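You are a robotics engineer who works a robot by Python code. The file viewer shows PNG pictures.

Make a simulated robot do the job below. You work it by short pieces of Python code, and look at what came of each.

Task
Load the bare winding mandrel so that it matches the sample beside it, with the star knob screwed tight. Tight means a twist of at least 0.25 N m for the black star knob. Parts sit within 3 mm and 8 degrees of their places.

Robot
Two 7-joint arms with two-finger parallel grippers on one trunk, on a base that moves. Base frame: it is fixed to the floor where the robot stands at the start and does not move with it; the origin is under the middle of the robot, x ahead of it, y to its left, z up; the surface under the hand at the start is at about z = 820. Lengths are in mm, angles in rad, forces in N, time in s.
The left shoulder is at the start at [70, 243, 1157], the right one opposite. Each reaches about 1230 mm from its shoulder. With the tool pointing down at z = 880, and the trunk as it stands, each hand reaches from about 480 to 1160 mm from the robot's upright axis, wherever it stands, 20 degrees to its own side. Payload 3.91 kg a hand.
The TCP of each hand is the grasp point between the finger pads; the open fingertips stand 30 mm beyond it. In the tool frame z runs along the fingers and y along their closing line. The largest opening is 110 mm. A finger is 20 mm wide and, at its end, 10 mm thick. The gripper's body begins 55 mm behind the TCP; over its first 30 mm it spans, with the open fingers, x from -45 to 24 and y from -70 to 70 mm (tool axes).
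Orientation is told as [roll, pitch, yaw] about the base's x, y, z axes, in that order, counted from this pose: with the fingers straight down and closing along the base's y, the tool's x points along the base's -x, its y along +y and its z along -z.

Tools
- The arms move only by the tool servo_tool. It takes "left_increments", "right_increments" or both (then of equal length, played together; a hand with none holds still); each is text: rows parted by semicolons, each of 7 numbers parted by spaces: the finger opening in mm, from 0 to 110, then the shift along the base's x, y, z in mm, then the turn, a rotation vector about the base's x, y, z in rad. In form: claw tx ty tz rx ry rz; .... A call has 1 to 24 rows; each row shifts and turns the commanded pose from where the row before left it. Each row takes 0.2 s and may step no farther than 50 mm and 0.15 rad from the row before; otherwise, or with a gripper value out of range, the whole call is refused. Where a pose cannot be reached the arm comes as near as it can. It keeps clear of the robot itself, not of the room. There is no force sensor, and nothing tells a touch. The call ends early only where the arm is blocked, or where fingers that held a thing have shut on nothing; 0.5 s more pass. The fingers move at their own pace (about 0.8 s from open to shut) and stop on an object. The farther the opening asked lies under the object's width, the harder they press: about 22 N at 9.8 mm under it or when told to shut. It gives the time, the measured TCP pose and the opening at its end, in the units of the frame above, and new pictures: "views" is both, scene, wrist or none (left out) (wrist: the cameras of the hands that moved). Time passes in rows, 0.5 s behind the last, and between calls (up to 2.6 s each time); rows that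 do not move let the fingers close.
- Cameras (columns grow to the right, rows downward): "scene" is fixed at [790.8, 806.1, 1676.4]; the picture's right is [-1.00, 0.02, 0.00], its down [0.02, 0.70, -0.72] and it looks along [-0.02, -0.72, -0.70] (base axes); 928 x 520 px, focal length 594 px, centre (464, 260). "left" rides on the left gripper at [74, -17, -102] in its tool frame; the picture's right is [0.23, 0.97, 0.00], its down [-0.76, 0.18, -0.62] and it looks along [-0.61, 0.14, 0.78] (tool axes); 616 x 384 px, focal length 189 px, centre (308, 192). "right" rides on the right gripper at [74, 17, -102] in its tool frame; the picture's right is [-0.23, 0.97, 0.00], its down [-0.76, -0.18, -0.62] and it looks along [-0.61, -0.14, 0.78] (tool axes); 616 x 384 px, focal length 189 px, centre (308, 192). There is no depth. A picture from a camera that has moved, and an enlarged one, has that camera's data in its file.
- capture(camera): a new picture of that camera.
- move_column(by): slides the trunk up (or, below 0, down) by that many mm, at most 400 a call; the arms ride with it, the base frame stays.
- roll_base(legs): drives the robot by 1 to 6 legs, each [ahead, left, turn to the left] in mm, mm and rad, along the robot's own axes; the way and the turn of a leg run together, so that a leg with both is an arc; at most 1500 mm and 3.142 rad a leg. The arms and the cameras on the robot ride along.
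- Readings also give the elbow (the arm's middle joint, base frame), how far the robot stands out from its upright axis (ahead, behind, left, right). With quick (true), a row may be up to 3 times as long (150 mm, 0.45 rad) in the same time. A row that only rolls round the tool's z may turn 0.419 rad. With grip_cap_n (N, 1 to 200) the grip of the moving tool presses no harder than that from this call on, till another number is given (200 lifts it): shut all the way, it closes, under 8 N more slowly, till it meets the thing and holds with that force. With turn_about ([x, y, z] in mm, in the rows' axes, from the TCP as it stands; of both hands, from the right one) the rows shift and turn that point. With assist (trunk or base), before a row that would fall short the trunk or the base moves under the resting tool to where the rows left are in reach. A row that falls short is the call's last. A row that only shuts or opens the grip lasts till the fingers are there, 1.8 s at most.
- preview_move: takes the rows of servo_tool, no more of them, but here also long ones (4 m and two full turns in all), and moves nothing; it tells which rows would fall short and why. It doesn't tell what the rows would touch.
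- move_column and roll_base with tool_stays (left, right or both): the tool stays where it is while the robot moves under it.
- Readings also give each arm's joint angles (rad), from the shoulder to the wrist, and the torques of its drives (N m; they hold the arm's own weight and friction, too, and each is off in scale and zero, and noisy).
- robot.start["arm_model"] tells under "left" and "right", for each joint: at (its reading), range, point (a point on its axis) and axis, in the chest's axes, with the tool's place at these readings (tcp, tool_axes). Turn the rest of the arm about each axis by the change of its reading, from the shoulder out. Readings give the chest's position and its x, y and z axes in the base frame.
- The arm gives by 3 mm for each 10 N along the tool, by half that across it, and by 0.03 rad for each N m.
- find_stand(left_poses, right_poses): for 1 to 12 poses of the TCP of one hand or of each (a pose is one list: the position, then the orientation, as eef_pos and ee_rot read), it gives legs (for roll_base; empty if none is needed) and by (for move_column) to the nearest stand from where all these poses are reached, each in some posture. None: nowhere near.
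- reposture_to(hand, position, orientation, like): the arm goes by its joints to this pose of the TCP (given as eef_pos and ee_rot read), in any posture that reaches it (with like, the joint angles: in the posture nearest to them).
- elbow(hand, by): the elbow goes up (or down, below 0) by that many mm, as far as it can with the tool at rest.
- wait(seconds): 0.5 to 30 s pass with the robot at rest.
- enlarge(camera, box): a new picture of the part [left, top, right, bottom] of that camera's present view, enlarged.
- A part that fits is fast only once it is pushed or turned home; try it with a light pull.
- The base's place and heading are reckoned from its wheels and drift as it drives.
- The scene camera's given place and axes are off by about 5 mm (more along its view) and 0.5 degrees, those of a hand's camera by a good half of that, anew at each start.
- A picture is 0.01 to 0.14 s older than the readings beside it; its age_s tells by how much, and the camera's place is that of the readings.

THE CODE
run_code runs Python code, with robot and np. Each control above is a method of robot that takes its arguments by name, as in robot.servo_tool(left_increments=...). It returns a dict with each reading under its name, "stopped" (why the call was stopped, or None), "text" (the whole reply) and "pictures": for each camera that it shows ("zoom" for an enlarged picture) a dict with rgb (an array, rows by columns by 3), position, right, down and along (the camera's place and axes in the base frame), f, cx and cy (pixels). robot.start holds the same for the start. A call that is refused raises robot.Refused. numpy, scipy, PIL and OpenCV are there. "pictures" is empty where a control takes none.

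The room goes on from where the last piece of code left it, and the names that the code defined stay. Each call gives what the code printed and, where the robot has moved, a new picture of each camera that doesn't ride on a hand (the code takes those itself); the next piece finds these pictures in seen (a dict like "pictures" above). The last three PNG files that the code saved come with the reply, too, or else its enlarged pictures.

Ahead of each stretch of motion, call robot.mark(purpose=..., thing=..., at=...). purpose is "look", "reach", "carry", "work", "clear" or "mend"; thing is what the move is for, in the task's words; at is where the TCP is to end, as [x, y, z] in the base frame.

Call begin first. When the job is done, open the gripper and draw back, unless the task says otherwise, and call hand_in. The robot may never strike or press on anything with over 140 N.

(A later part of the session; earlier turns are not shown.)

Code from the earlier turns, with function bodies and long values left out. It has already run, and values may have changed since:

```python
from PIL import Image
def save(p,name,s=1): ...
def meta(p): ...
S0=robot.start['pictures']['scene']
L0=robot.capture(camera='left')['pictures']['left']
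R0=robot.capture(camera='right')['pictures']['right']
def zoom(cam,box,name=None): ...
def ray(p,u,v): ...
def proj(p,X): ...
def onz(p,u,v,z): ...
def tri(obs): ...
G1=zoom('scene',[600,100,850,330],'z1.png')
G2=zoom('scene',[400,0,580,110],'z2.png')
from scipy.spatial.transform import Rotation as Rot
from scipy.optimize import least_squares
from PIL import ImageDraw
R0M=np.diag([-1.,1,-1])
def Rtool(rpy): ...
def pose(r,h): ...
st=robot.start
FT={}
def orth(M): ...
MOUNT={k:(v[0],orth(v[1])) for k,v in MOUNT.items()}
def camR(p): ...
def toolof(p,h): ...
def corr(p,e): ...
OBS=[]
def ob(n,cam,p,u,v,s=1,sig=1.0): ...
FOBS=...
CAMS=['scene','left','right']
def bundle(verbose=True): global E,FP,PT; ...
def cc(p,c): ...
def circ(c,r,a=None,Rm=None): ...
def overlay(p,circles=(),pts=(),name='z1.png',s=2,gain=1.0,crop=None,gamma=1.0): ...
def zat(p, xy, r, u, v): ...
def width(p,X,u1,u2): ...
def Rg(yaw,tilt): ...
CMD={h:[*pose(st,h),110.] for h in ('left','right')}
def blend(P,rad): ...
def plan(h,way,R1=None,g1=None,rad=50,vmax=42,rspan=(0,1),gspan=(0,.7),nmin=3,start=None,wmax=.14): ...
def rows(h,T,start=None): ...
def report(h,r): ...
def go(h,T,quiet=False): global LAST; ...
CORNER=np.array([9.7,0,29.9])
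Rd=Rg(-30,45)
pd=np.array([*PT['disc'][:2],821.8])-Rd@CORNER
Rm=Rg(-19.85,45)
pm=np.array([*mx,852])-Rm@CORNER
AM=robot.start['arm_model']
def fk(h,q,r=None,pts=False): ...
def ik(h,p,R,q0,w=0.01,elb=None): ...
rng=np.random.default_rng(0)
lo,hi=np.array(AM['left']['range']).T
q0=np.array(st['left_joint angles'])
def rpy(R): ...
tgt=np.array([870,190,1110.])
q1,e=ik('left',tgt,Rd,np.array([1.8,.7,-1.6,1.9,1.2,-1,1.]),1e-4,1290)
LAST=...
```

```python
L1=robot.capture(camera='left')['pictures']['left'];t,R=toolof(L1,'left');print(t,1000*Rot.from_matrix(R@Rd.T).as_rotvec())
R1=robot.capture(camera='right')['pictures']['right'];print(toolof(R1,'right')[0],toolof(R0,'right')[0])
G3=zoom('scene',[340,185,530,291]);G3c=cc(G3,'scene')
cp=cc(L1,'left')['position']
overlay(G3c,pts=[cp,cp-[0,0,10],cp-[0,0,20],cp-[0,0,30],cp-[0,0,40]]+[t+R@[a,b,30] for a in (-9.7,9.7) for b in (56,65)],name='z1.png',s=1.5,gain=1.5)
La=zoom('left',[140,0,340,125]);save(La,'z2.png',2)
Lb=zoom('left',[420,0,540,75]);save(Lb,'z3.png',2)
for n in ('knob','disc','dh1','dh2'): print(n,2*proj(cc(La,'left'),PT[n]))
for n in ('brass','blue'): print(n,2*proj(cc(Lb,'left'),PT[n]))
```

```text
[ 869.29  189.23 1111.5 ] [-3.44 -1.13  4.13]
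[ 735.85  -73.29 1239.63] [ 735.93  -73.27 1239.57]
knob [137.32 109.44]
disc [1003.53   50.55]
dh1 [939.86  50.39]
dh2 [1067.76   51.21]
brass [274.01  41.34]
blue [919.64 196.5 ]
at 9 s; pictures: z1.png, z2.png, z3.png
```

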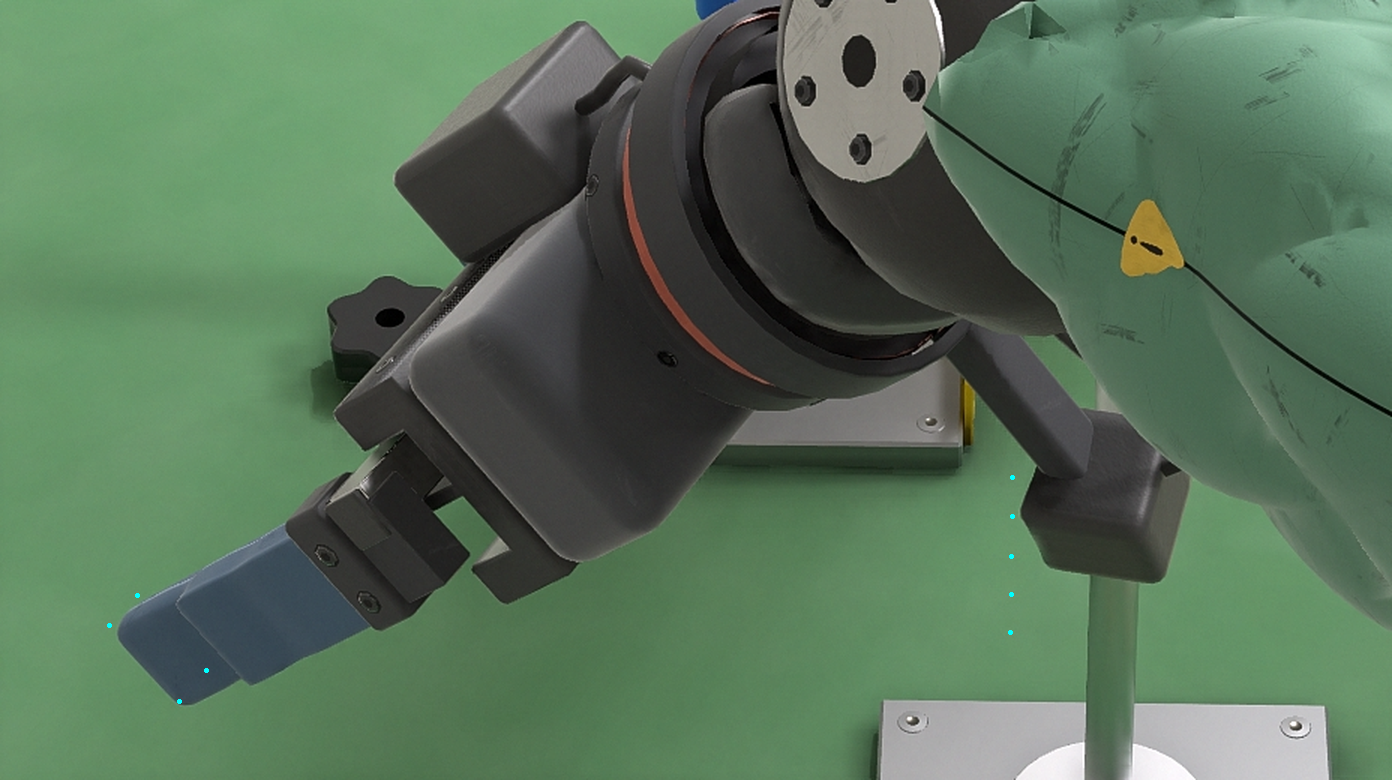

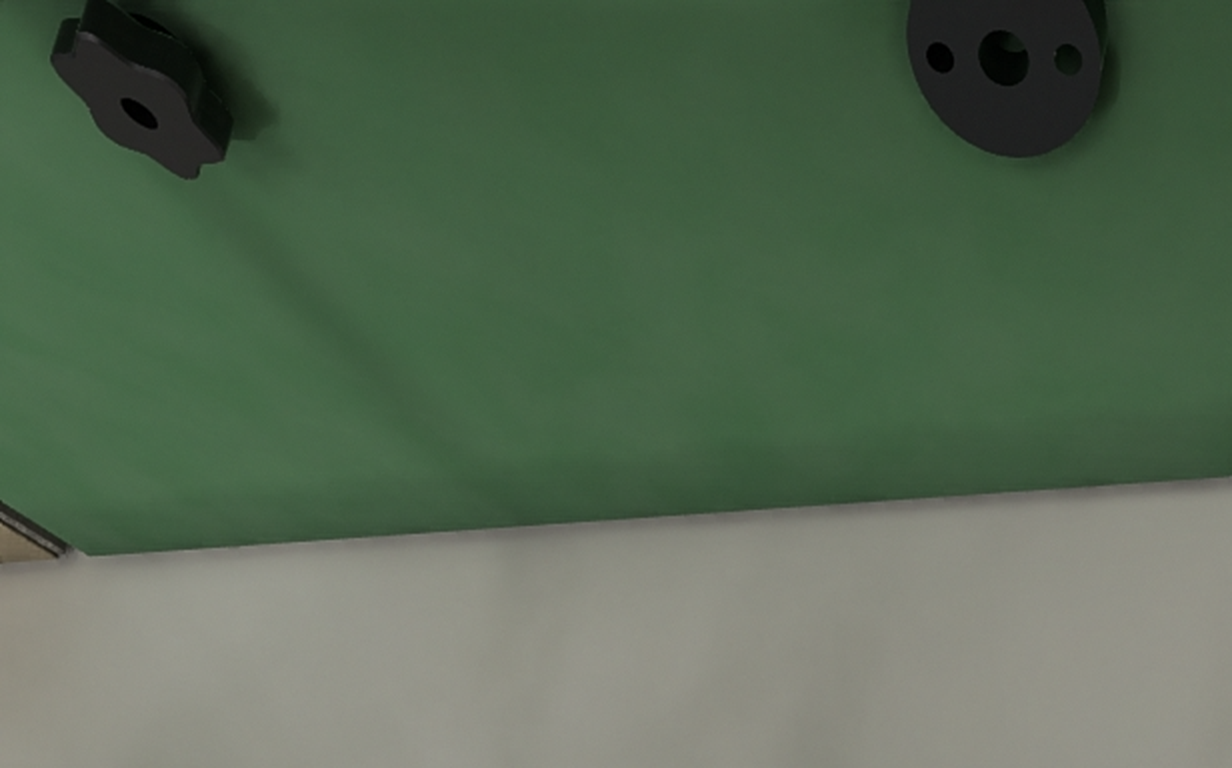

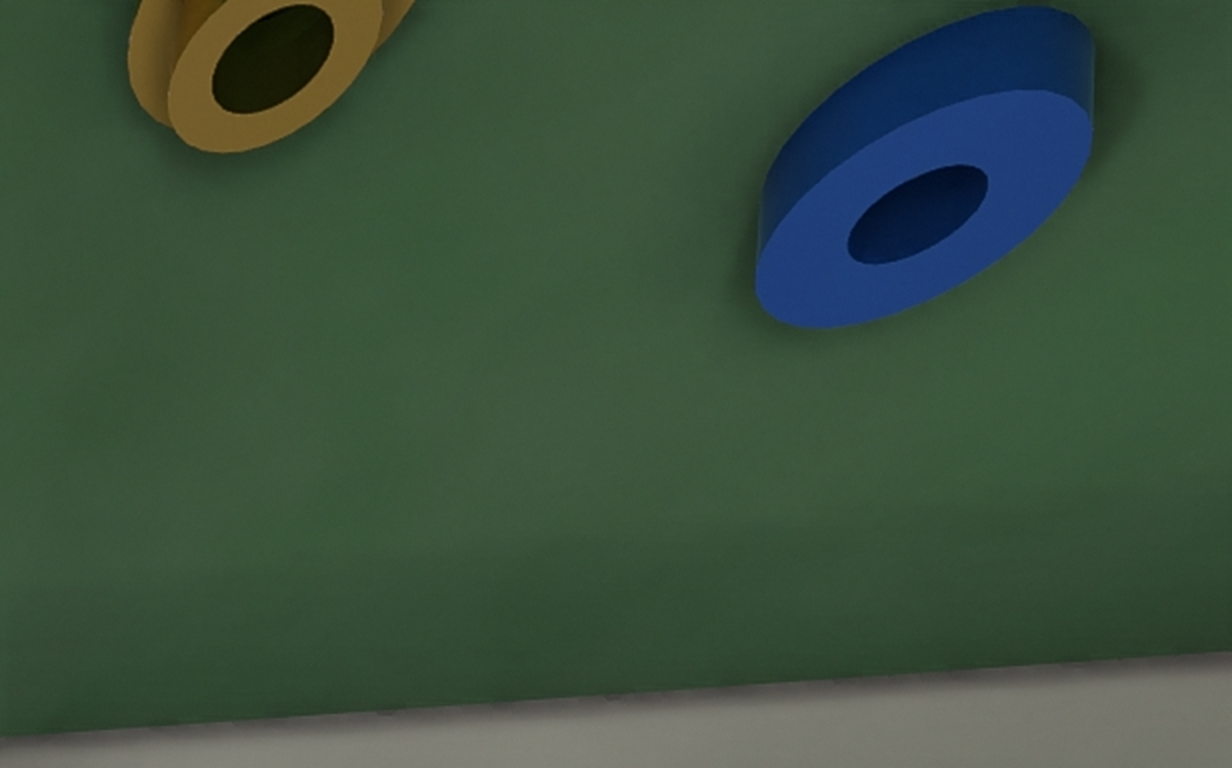

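```python
STN={'L0':('left',meta(L0),pose(st,'left')),'R0':('right',meta(R0),pose(st,'right')),'L1':('left',meta(L1),pose(LAST,'left'))}
for n,p,u,v in [('knob',La,139.5,113.3),('disc',La,1003.7,58),('dh1',La,940,57.7),('dh2',La,1068,59.3),('brass',Lb,273,59),('blue',Lb,917.7,214.7)]: ob(n,'left',p,u,v,2,0.6)
T=plan('left',[pd+[-10,10,110],pd+[0,0,28]],Rd,72,rad=70)
pv=robot.preview_move(left_increments=rows('left',T+[[pd,Rd,72],[pd+[0,0,150],Rd,72],[pm+[0,0,210],Rm,72],[pm,Rm,72]]));print(pv['text'])
if 'short' not in pv['text']:
    r=go('left',T)
    L2=robot.capture(camera='left')['pictures']['left'];t,R=toolof(L2,'left');print(t-CMD['left'][0],1000*Rot.from_matrix(R@Rd.T).as_rotvec())
    def zat_(cam,X,w=None,base=None):
        b=base or robot.capture(camera=cam)['pictures'][cam]
        u,v=proj(cc(b,cam),X);H,W=b['rgb'].shape[:2];w=w or W/6;h=w*H/W
        u=np.clip(u,w/2,W-w/2);v=np.clip(v,h/2,H-h/2)
        return zoom(cam,[int(u-w/2),int(v-h/2),int(u+w/2),int(v+h/2)])
    Lc=zat_('left',PT['disc'],120)
    overlay(cc(Lc,'left'),[(PT['disc'],24),(PT['disc'],6.25),(PT['dh1'],3.5),(PT['dh2'],3.5),(PT['disc']-[0,0,10],24)],name='z1.png',gain=1.7)
    G4=zat_('scene',PT['disc']+[0,0,20])
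    overlay(cc(G4,'scene'),[(PT['disc'],24)],pts=[t+R@[a,b,30] for a in (-9.7,9.7) for b in (-36.8,36.8)],name='z2.png',s=1.5,gain=1.5)
```

```text
every row is in reach
t 11.2 stop None pos [954.6 100.8 877.5] err [-1.3  -0.21 -0.3 ] rot err mrad [-3.75 -0.85 -0.23] gap 72.0
   q [1.676, 0.627, -1.976, 1.616, 1.04, -0.562, 0.84] tau [52.49, 1.18, 18.74, -2.79, -0.17, 0.67, 0.18] elbow [525.8, 531.4, 1189.9] chest [13.8, 2.0, 1154.8]
[0.62 1.02 1.06] [-3.   -0.17 -1.02]
at 11 s; pictures: scene, z1.png, z2.png
```

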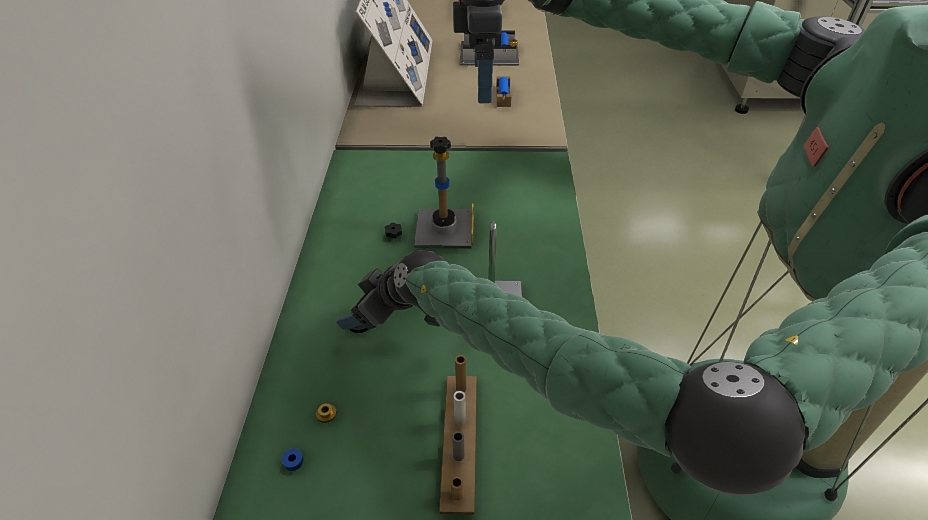

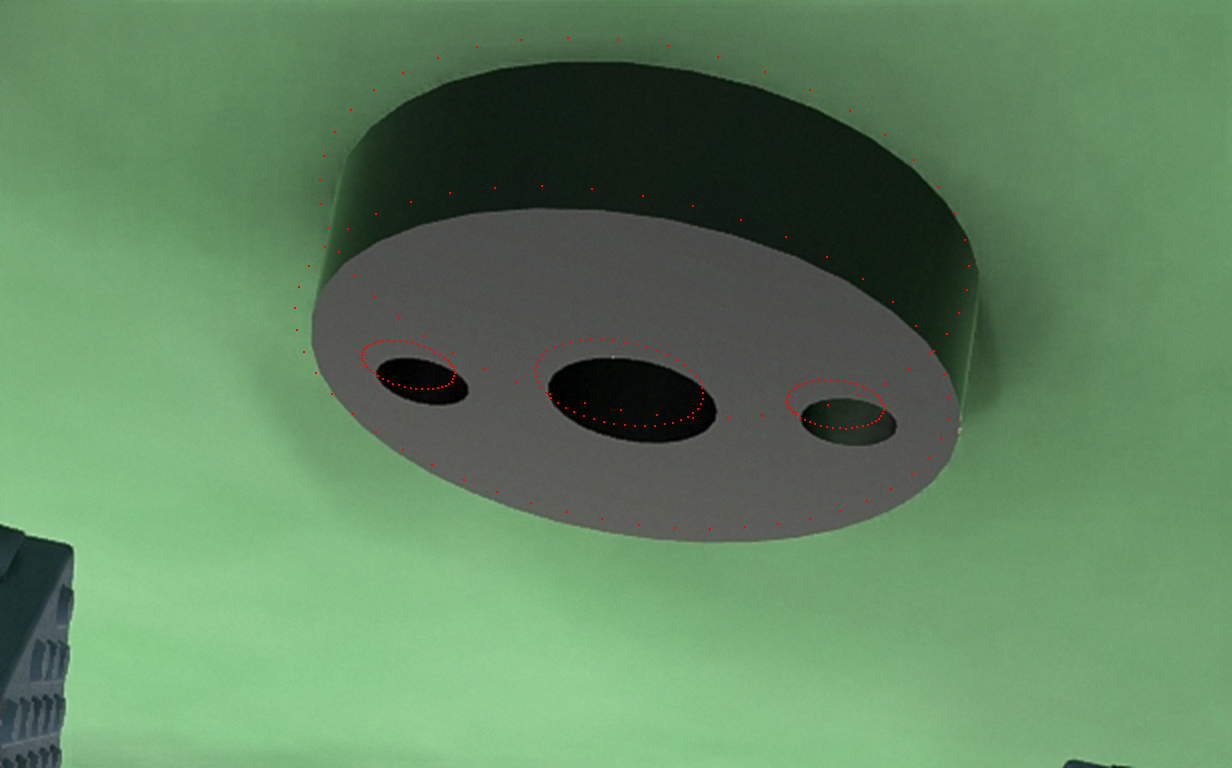

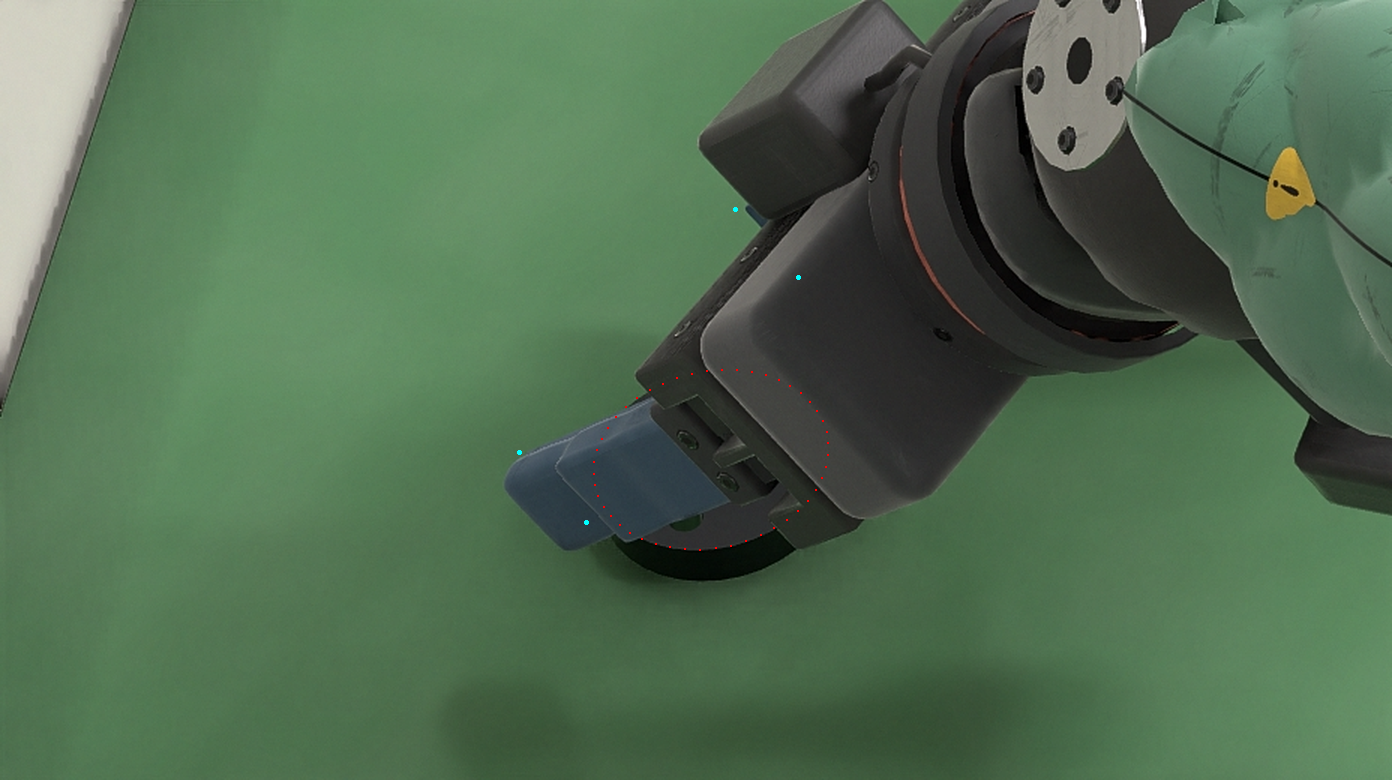

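```python
def addst(n,h,p): STN[n]=(h,meta(p),pose(LAST,h),(CMD[h][0].copy(),CMD[h][1].copy()))
addst('L2','left',L2);STN['L1']=STN['L1'][:3]+((tgt,Rd),);STN['L0']=STN['L0'][:3]+(None,);STN['R0']=STN['R0'][:3]+(None,)
for n,u,v in [('disc',632.5,400.3),('dh1',422.7,381.3),('dh2',848.7,422)]: ob(n,'left',Lc,u,v+ (1.5 if n=='disc' else .5),2,0.6)
def camat(p,h,t,R,e=None):
    q=dict(p);q['position']=t+R@MOUNT[h][0];q['right'],q['down'],q['along']=(R@MOUNT[h][1]).T
    return corr(q,E[h] if e is None else e)
def stof(p):
    return min(STN,key=lambda k:np.linalg.norm(STN[k][1]['position']-p['position']))
FO=[(h,meta(FT[h,s]),s,sx,109.85,u/2+158,v/2) for h,s,sx,u,v in FOBS]+[('left',meta(Lc),-1,1,72,74/2,545.5/2),('left',meta(Lc),1,1,72,1068/2,759/2)]
# finger-base screws seen by the scene camera: (picture, station, gap, side, u, v)
SO=[(meta(G1),'L0',109.8,-1,458.7,371),(meta(G1),'L0',109.8,1,485,371),(meta(G2),'R0',109.9,-1,428,268.3),(meta(G2),'R0',109.9,1,464,268),
    (meta(G3),'L1',109.8,-1,325/1.5,556/1.5),(meta(G3),'L1',109.8,1,369/1.5,602/1.5),(meta(G4),'L2',72,-1,687.5/1.5,439.5/1.5),(meta(G4),'L2',72,1,728/1.5,482/1.5)]
def bundle(verbose=True):
    global E,PT,FP,SP
    names=sorted({o[0] for o in OBS});sn=list(STN);osn=[None if o[1]=='scene' else stof(o[2]) for o in OBS]
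    X0=[PT[n] if n in PT else tri([(o[2],o[3],o[4]) for o in OBS if o[0]==n])[0] for n in names]
    k0=24;k1=k0+6*len(sn);TO={k:toolof(STN[k][1],STN[k][0]) for k in sn}
    def unpack(x):
        S={k:(STN[k][2][0]+x[k0+6*i:k0+6*i+3],Rot.from_rotvec(x[k0+6*i+3:k0+6*i+6]/1000).as_matrix()@STN[k][2][1]) for i,k in enumerate(sn)}
        return {c:x[6*i:6*i+6]*[1,1,1,.001,.001,.001] for i,c in enumerate(CAMS)},x[18:24],S,{n:x[k1+3*i:k1+3+3*i] for i,n in enumerate(names)}
    def pj(c,p,X):
        d=X-c['position'];z=d@c['along'];return np.array([p['cx']+p['f']*(d@c['right'])/z,p['cy']+p['f']*(d@c['down'])/z])
    def rv(M): return np.array([M[2,1]-M[1,2],M[0,2]-M[2,0],M[1,0]-M[0,1]])/2
    def res(x,lab=False):
        E,fp,S,P=unpack(x);r=[];L=[]
        def add(l,v):
            v=np.atleast_1d(v);r.extend(v);L.extend([l]*len(v))
        CA={k:camat({},STN[k][0],*S[k],E[STN[k][0]]) for k in sn};CA[None]=corr(meta(S0),E['scene'])
        CT={h:camat({},h,np.zeros(3),np.eye(3),E[h]) for h in CAMS[1:]}
        for (n,c,p,u,v,s),k in zip(OBS,osn): add((n,k),(pj(CA[k],p,P[n])-[u,v])/s)
        for h,p,s,sx,g,u,v in FO: add(('fin',h,s,sx,g),(pj(CT[h],p,np.array([sx*(10+fp[0]),s*(g/2+.6+fp[1]),30+fp[2]]))-[u,v])/1.2)
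        for p,k,g,sx,u,v in SO: add(('screw',k),(pj(CA[None],p,S[k][0]+S[k][1]@[sx*(5.5+fp[3]),g/2+17+fp[4],-36+fp[5]])-[u,v])/.8)
        for k in sn:
            for (t,R),a,b in [(STN[k][2],.8,.0012),(TO[k],.8,.0012)]+([(STN[k][3],.7,.004)] if STN[k][3] else []):
                add(('st',k),np.r_[(S[k][0]-t)/a,rv(S[k][1]@R.T)/b])
        add('fp',fp/[.3,.5,.5,2,5,8])
        add('ps',E['scene']/[4,4,7,.008,.008,.008])
        for h in CAMS[1:]: add('p'+h,E[h]/[2.5,2.5,4,.005,.005,.005])
        zs=[P[k][2] for k in ['s1','s2','s3','s4','t1','t2','t3','t4']]
        add('plane',(np.array(zs)-np.mean(zs))/.1)
        add('tab',[(P['blue'][2]-P['disc'][2]-2)/.2,(P['brass'][2]-P['disc'][2]-4)/.2,(P['disc'][2]-830)/1.5])
        add('vert',(np.mean([P['s%d'%i] for i in (1,2,3,4)],0)-P['tip'])[:2]/.2)
        add('vert2',(np.mean([P['t%d'%i] for i in (1,2,3,4)],0)-P['sknob'])[:2]/.2)
        add('disc',[(P['dh1'][2]-P['disc'][2])/.05,(P['dh2'][2]-P['disc'][2])/.05,(P['pin1'][2]-P['pin2'][2])/.1])
        return (np.array(r),L) if lab else np.array(r)
    s=least_squares(res,np.r_[np.concatenate([E[c]*[1,1,1,1e3,1e3,1e3] for c in CAMS]),np.zeros(k1-18),np.ravel(X0)],max_nfev=12)
    E,FP,SP,PT=unpack(s.x)
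    cov=np.sqrt(np.diag(np.linalg.inv(s.jac.T@s.jac)))
    r,L=res(s.x,True)
    print('rms',np.sqrt(np.mean(r**2)),[(L[i],round(float(r[i]),1)) for i in np.argsort(-abs(r))[:6]])
    for i,c in enumerate(CAMS): print(c,s.x[6*i:6*i+6],cov[6*i:6*i+6])
    print('fp',FP)
    for i,k in enumerate(sn):
        print(k,'true-read',s.x[k0+6*i:k0+6*i+6],'true-cam',SP[k][0]-TO[k][0],'true-cmd',None if not STN[k][3] else (SP[k][0]-STN[k][3][0],1000*rv(SP[k][1]@STN[k][3][1].T)))
    for i,n in enumerate(names):
        if verbose and n[1] not in '1234': print(n,PT[n],cov[k1+3*i:k1+3+3*i])
bundle()
```

```text
rms 0.445092025844321 [(('st', 'L1'), -2.0), ('fp', -1.6), ('ps', 1.4), (('st', 'L1'), 1.4), (('st', 'L1'), 1.4), (('st', 'L2'), 1.4)]
scene [ 1.22  4.42  0.71  0.09 -1.38 11.36] [0.75 0.89 1.14 0.83 0.83 0.96]
left [-0.06  1.32  5.36 -3.73 -4.73  0.64] [0.18 0.32 0.55 1.14 1.05 0.79]
right [ 1.28  0.2   2.65  5.97  2.12 -3.5 ] [0.22 0.34 0.55 1.19 1.18 0.91]
fp [ -0.29   0.28  -0.14   0.03  -0.53 -12.6 ]
L0 true-read [-0.15 -0.2   0.59  0.46  0.12  0.21] true-cam [ 0.1  -0.18 -0.17] true-cmd None
R0 true-read [-0.51 -0.47 -0.32  0.33 -0.15  0.45] true-cam [0.45 0.   0.21] true-cmd None
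L1 true-read [ 0.39  1.1   1.12  0.63 -0.85 -0.64] true-cam [ 0.31  0.27 -1.58] true-cmd (array([-0.41, -0.5 , -0.08]), array([-4.47,  0.21,  4.  ]))
L2 true-read [ 1.09  0.46  0.64  0.67  0.34 -0.31] true-cam [-0.83 -0.77 -0.72] true-cmd (array([-0.21,  0.25,  0.34]), array([-3.08, -0.51, -0.54]))
blue [1044.63  365.02  832.06] [0.66 0.52 0.54]
brass [1005.2   283.85  834.09] [0.6  0.43 0.54]
brown [784.63 249.64 910.26] [0.51 0.4  0.62]
dh1 [965.24  78.07 830.1 ] [0.53 0.38 0.51]
dh2 [972.79 109.19 830.1 ] [0.55 0.37 0.51]
disc [968.98  93.66 830.1 ] [0.54 0.38 0.51]
grey [791.73 369.32 887.35] [0.55 0.48 0.63]
knob [ 918.56 -148.43  841.22] [0.6  0.66 0.74]
pin1 [722.67  47.15 858.51] [0.52 0.42 0.78]
pin2 [724.56  78.83 858.5 ] [0.59 0.57 0.78]
short [795.25 429.19 868.42] [0.58 0.53 0.66]
sknob [ 810.51 -162.65 1044.75] [0.51 0.55 0.58]
spin [ 811.58 -146.78  859.46] [0.57 0.63 0.81]
tip [ 723.52   62.79 1031.12] [0.45 0.36 0.57]
white [788.2  309.45 900.4 ] [0.53 0.43 0.62]
at 11 s; pictures: none, as the robot has not moved
```

```python
mx=PT['tip'][:2].copy();sx=PT['sknob'][:2].copy()
pd=np.array([*PT['disc'][:2],821.2])-Rd@CORNER+[.2,-.2,0]
robot.mark(purpose='reach',thing='black drive disc',at=pd.tolist())
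T=plan('left',[pd],Rd,62,vmax=10,gspan=(0,1))+[[pd,Rd,0]]
r=go('left',T)
L3=robot.capture(camera='left')['pictures']['left'];t,R=toolof(L3,'left');print(t-CMD['left'][0])
Ld=zat_('left',PT['disc'],130)
overlay(camat(Ld,'left',*CMD['left'][:2]),[(PT['disc'],24),(PT['disc'],6.25),(PT['dh1'],3.5),(PT['dh2'],3.5),(PT['disc']-[0,0,10],24)],name='z1.png',gain=1.7)
```

```text
t 13.2 stop None pos [957.6  99.  850. ] err [ 0.79 -1.6   0.8 ] rot err mrad [ 1.09  3.3  -2.11] gap 47.7
   q [1.63, 0.618, -1.965, 1.593, 1.002, -0.553, 0.852] tau [51.62, 1.12, 17.91, -1.7, -0.21, 0.59, 0.23] elbow [531.7, 528.2, 1167.2] chest [12.5, 0.5, 1154.4]
[ 1.11 -0.44 -0.37]
at 13 s; pictures: scene, z1.png
```

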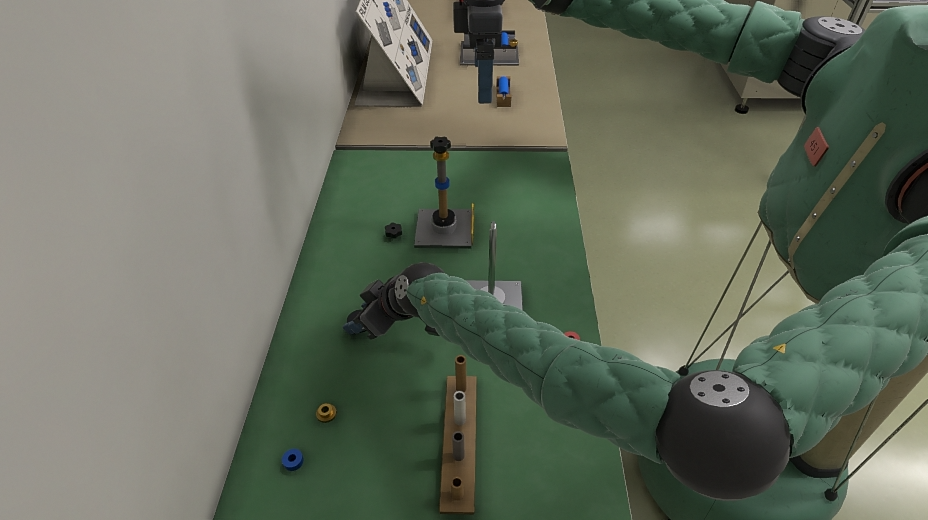

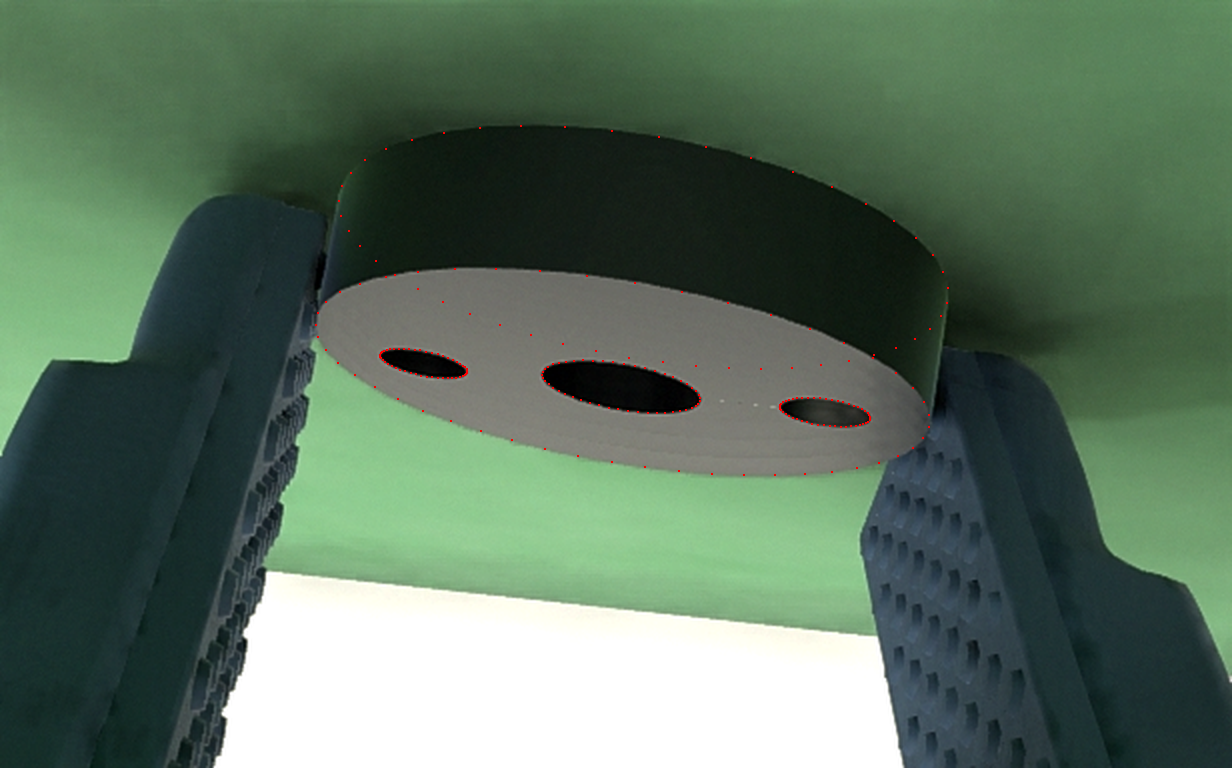

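```python
def ang(a,b): d=b-a;return np.degrees(np.arctan2(-d[0],d[1]))
dy=ang(PT['pin1'],PT['pin2'])-ang(PT['dh1'],PT['dh2']);print(dy,ang(PT['s1'],PT['s2']),ang(PT['pin1'],PT['pin2']))
inh={k:Rd.T@(PT[k]-pd) for k in ('disc','dh1','dh2')}
Rm=Rg(-30+dy,45)
pa=np.array([*mx,1031.1+6+10])-Rm@inh['disc']
robot.mark(purpose='carry',thing='black drive disc',at=(np.array([*mx,860.5])-Rm@inh['disc']).tolist())
T=plan('left',[[pd[0],pd[1],pa[2]+28],pa+[0,0,28],pa],Rm,0,rad=[110,30],rspan=(.15,.9))
print(len(T));r=go('left',T)
def held(k,h='left'): return CMD[h][0]+CMD[h][1]@inh[k]
L4=robot.capture(camera='left')['pictures']['left'];t,R=toolof(L4,'left');print(t-CMD['left'][0])
Le=zat_('left',[*mx,1032],130)
cs=[(held('disc'),24),(held('disc'),6.25),(held('dh1'),3.5),(held('dh2'),3.5),(held('disc')-[0,0,10],24),([*mx,1031.1],3),([*mx,1020.3],4),([*mx,1017],5.8)]
overlay(camat(Le,'left',*CMD['left'][:2]),cs,name='z1.png',gain=1.5)
Re=zat_('right',[*mx,1040]);overlay(camat(Re,'right',*SP['R0']),cs,name='z2.png',gain=1.5)
Se=zat_('scene',[*mx,1040]);overlay(cc(Se,'scene'),cs,name='z3.png',gain=1.5,s=1.5)
```

```text
10.22772995284054 -3.33900940561806 -3.4156966347378406
15
t 15.1 stop stopped in row 8 (left hand): the held thing left the tool; the commanded pose is now the measured one pos [ 916.4   94.  1076.2] err [206.09  26.54   9.99] rot err mrad [ -4.91  -0.79 -97.16] gap 0.0
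   q [1.918, 0.672, -1.925, 1.758, 1.23, -0.777, 0.866] tau [47.83, -3.75, 18.29, -5.43, -0.28, 0.7, 0.16] elbow [491.9, 552.5, 1296.4] chest [11.5, 0.3, 1156.3]
clock: 15.1
left_eef_pos: [916.4, 94.0, 1076.2]
left_ee_rot: [-0.006, -0.788, -0.438]
left_finger_gap: 0.0
left_joint angles: [1.918, 0.672, -1.925, 1.758, 1.23, -0.777, 0.866]
left_joint torques: [47.83, -3.75, 18.29, -5.43, -0.28, 0.7, 0.16]
left_elbow: [491.9, 552.5, 1296.4]
right_eef_pos: [735.6, -74.7, 1239.8]
right_ee_rot: [-0.003, 0.0, -0.001]
right_finger_gap: 109.9
right_joint angles: [1.669, 0.539, -1.157, 1.738, -1.407, 2.009, -1.888]
right_joint torques: [50.48, -6.02, 12.79, 2.0, 0.17, 0.05, -0.55]
right_elbow: [545.9, -491.5, 1219.3]
left joints allow a turn about the tool's z of: [4.014, -2.269]
trunk travel left (down, up): [-603.0, 337.0]
robot x, y, heading: [3.4, -2.1, -0.001]
stands out: [945.0, 270.0, 646.0, 583.0]
chest position: [11.5, 0.3, 1156.3]
chest axes: [[1.0, -0.0002, -0.0096], [0.0002, 1.0, -0.0005], [0.0096, 0.0005, 1.0]]
stopped in row 8 (left hand): the held thing left the tool; the commanded pose is now the measured one
[206.72  26.69  11.03]
at 15 s; pictures: scene, z1.png, z2.png, z3.png
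```

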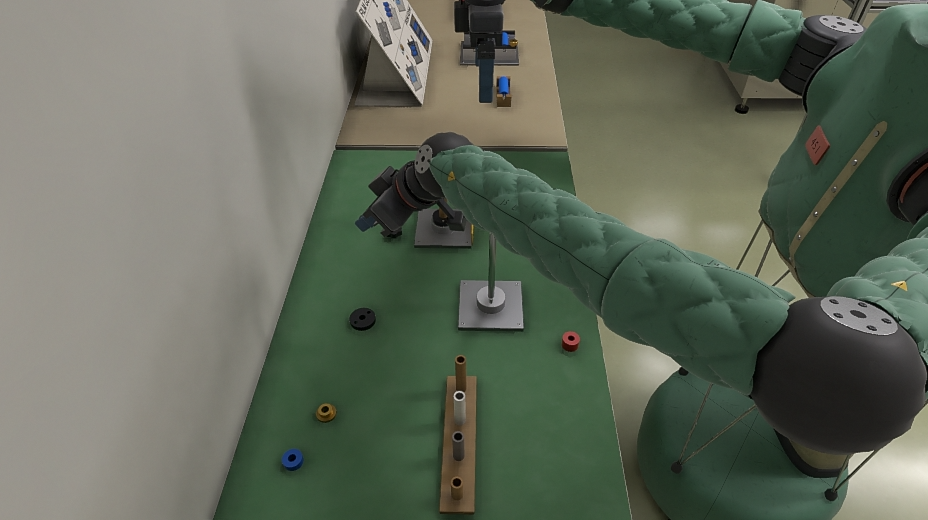

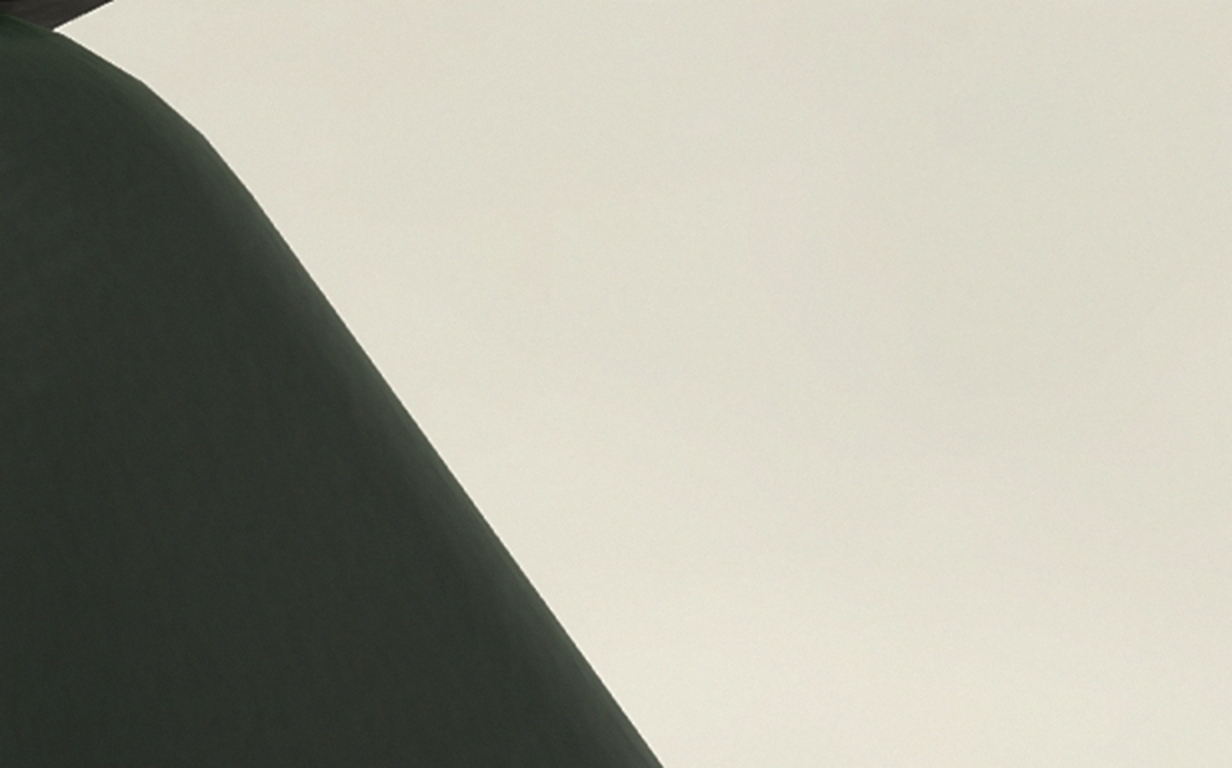

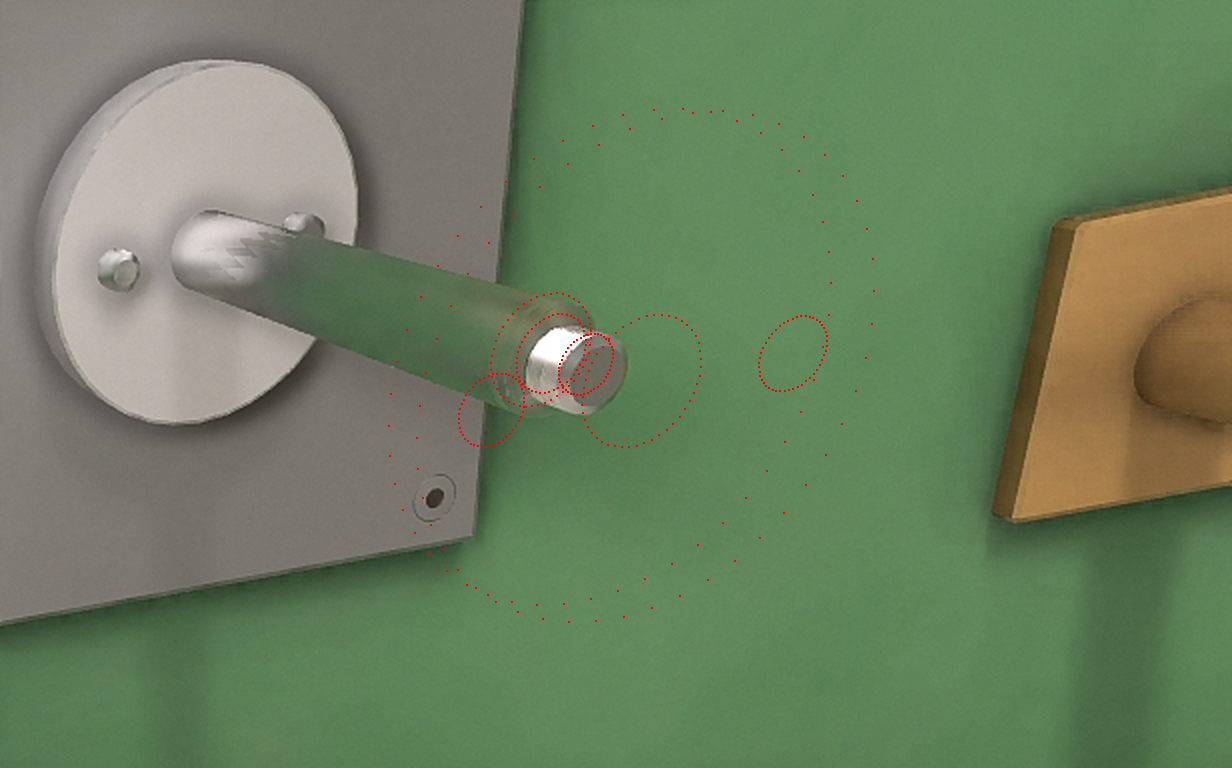

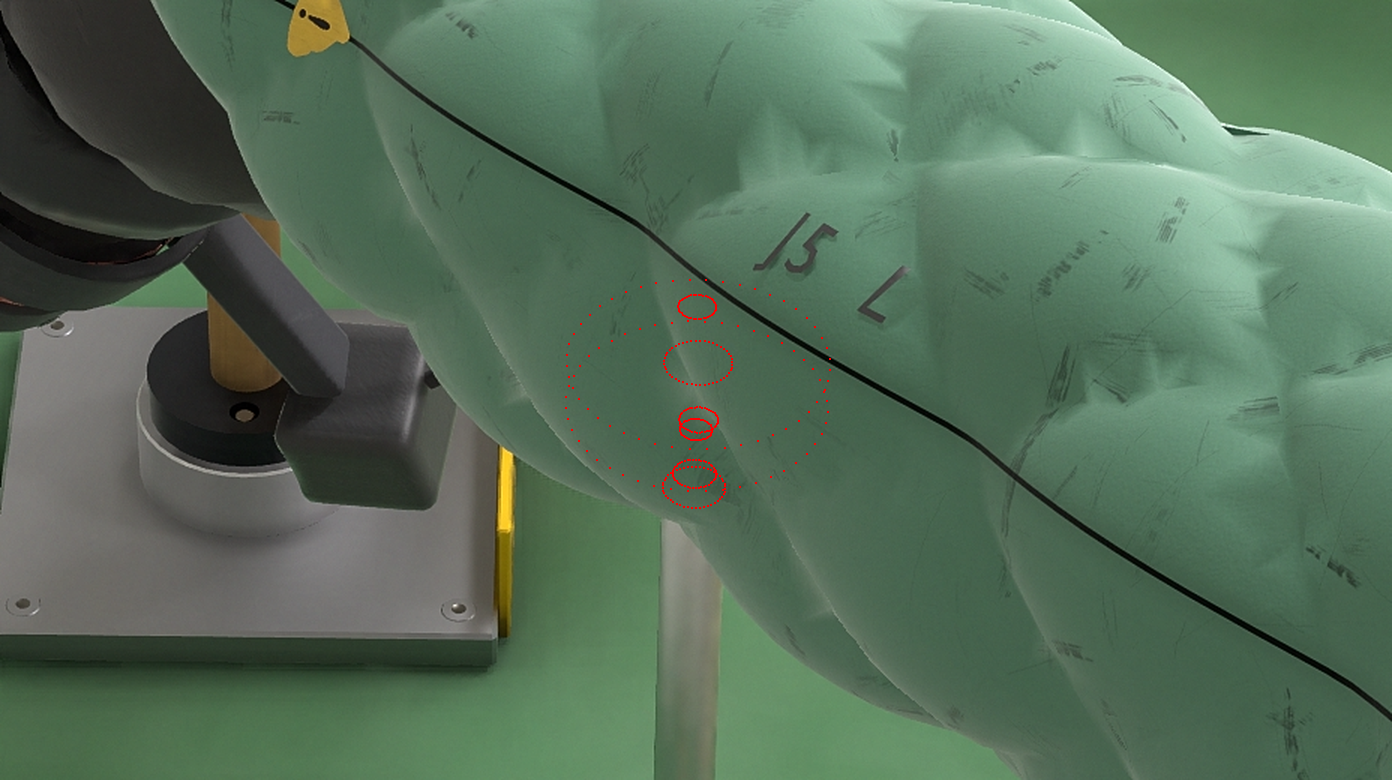

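```python
L4=robot.capture(camera='left')['pictures']['left'];t,R=toolof(L4,'left');p_,R_=pose(LAST,'left')
CMD['left']=[(t+p_)/2,orth(R+R_),0.];print(t,p_)
C2=zat_('scene',PT['disc']);overlay(cc(C2,'scene'),[(PT['disc'],24),(PT['dh1'],3.5),(PT['dh2'],3.5)],name='z1.png',s=4,gain=2.5,crop=[340,150,620,370])
Lf=zoom('left',[220,100,400,212]);overlay(camat(Lf,'left',np.zeros(3),np.eye(3)),pts=[[a,b,30] for a in(-9.7,9.7) for b in (-.9,.9)],name='z2.png',gain=1.8)
ct=camat(Ld,'left',np.zeros(3),np.eye(3));print(2*proj(ct,[9.7,-24.7,29.9]),2*proj(ct,[9.7,24.7,29.9]))
t0,Rr0=SP['R0']
overlay(cc(G2,'scene'),pts=[t0+Rr0@[-45,17,z] for z in (-55,-65,-75,-85,-95)]+[t0+Rr0@[x,55,-55] for x in (-24,24)],name='z3.png',s=1.5,gain=1.6)
# corner of the box on the hand's back, in the tool frame
def totool(p,S):
    q=cc(meta(p),'scene');q['position']=S[1].T@(q['position']-S[0])
    for k in('right','down','along'): q[k]=S[1].T@q[k]
    return q
print(tri([(totool(G2,SP['R0']),292,157),(totool(G3,SP['L1']),393/1.5,182/1.5),(totool(G1,SP['L0']),339,263)]))
print(tri([(totool(G2,SP['R0']),368,224),(totool(G3,SP['L1']),333/1.5,412/1.5),(totool(G1,SP['L0']),409,334)]))
```

```text
[ 917.03   94.14 1077.24] [ 916.4   94.  1076.2]
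[326.96 214.11] [934.69 344.65]
(array([-44.01,  16.68, -61.36]), [1.8, 0.6, 1.4])
(array([-22.86,  55.14, -55.5 ]), [0.1, 0.2, 0.3])
at 15 s; pictures: z1.png, z2.png, z3.png
```

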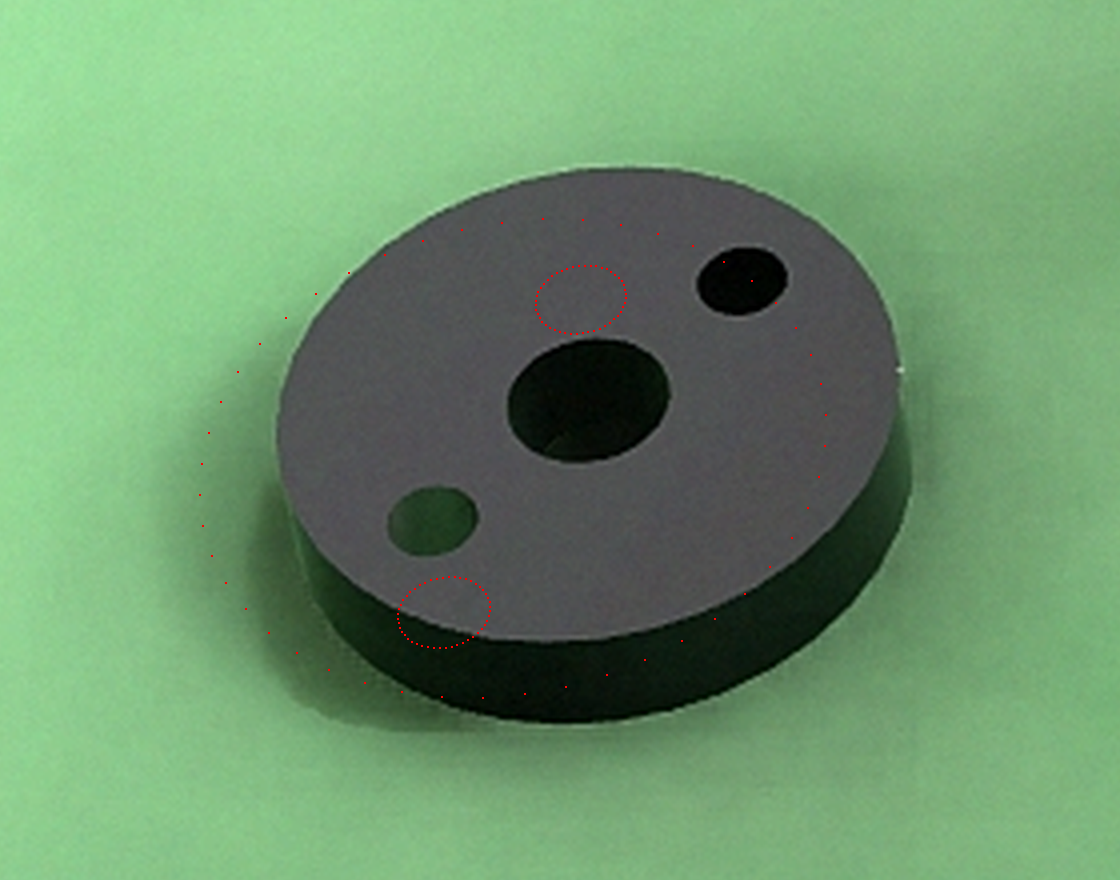

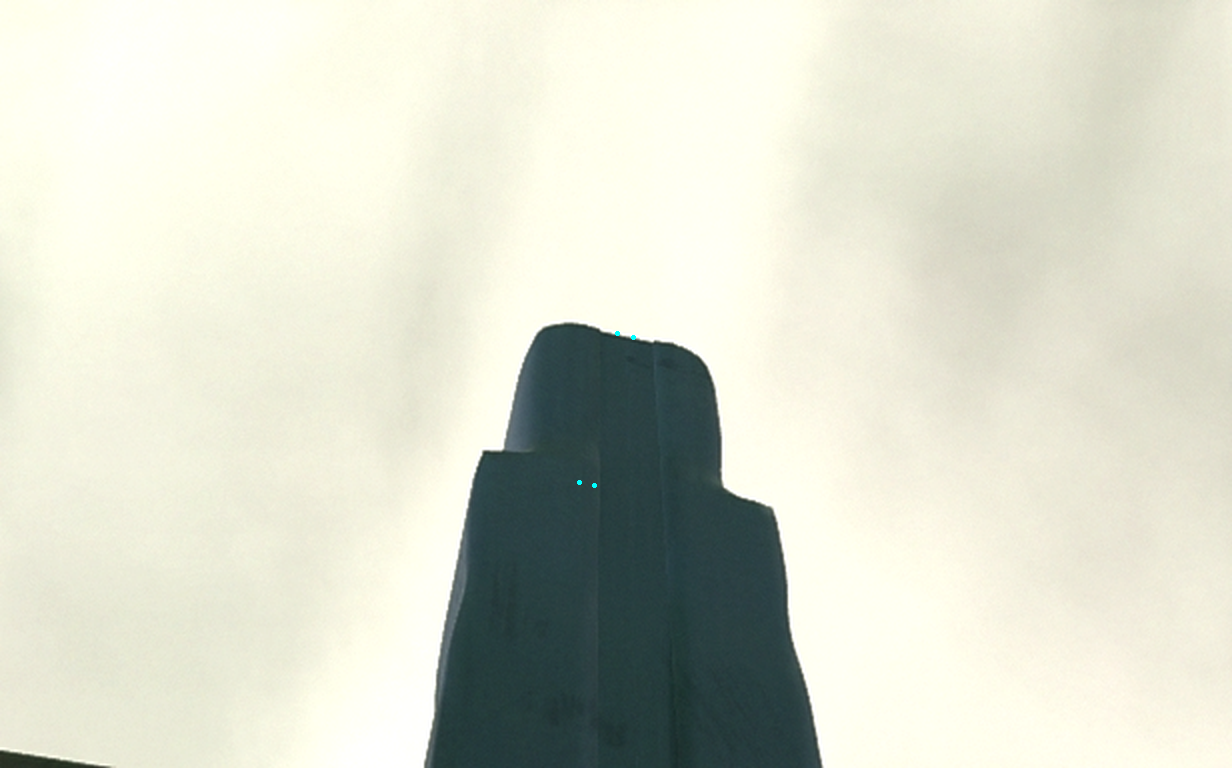

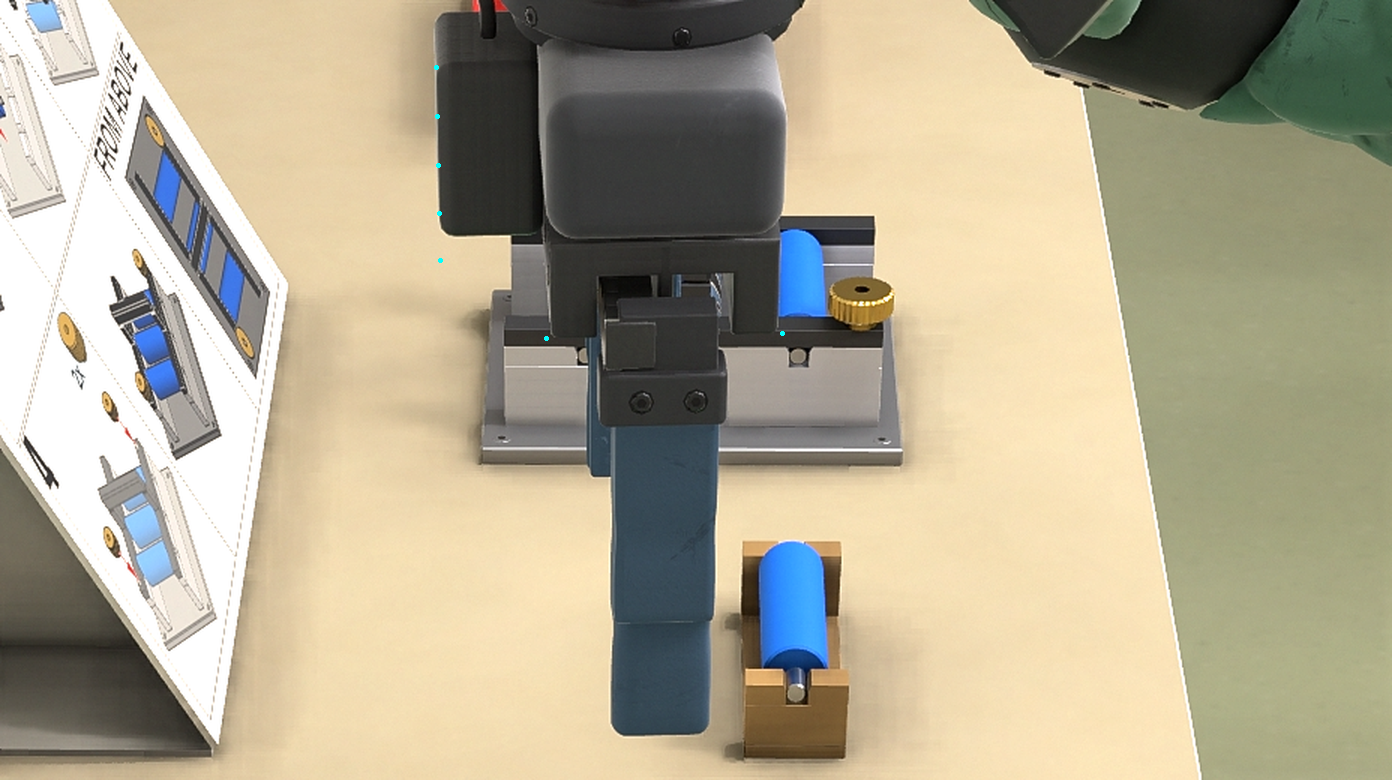

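```python
ims=[]
def tile(p,q,pts,half=32,s=7,gain=1.8):
    u,v=proj(p,q);box=[int(u-half),int(v-half),int(u-half)+2*half,int(v-half)+2*half]
    im=Image.fromarray(np.clip(p['rgb']*gain,0,255).astype(np.uint8)).crop(box).resize((2*half*s,2*half*s),Image.BICUBIC);d=ImageDraw.Draw(im)
    for line,col in pts:
        xy=(proj(p,np.array(line,float))-box[:2])*s;d.line([tuple(k) for k in xy],fill=col)
    return im
def tt(p,S): q=totool(p,S);q['rgb']=p['rgb'];return q
def fl(y): return [[-10,y,10],[-10,y,30],[10,y,30],[10,y,10]]
W=Image.new('RGB',(1344,896))
for i,(p,k,g,s_) in enumerate([(G1,'L0',54.9,1),(G1,'L0',54.9,-1),(G2,'R0',54.9,1),(G3,'L1',54.9,1),(G4,'L2',36,1),(G4,'L2',36,-1)]):
    W.paste(tile(tt(p,SP[k]),[0,s_*(g+3),25],[(fl(s_*g),'red'),(fl(s_*(g+10)),'yellow')],half=56,s=4),(448*(i%3),448*(i//3)))
W.save('z1.png')
Lg=zoom('left',[262,130,364,194]);overlay(camat(Lg,'left',np.zeros(3),np.eye(3)),name='z2.png',gain=3.0)
overlay(camat(Ld,'left',np.zeros(3),np.eye(3)),name='z3.png',gain=1.3,gamma=.55,s=3,crop=[90,60,540,300])
```

```text
at 15 s; pictures: z1.png, z2.png, z3.png
```

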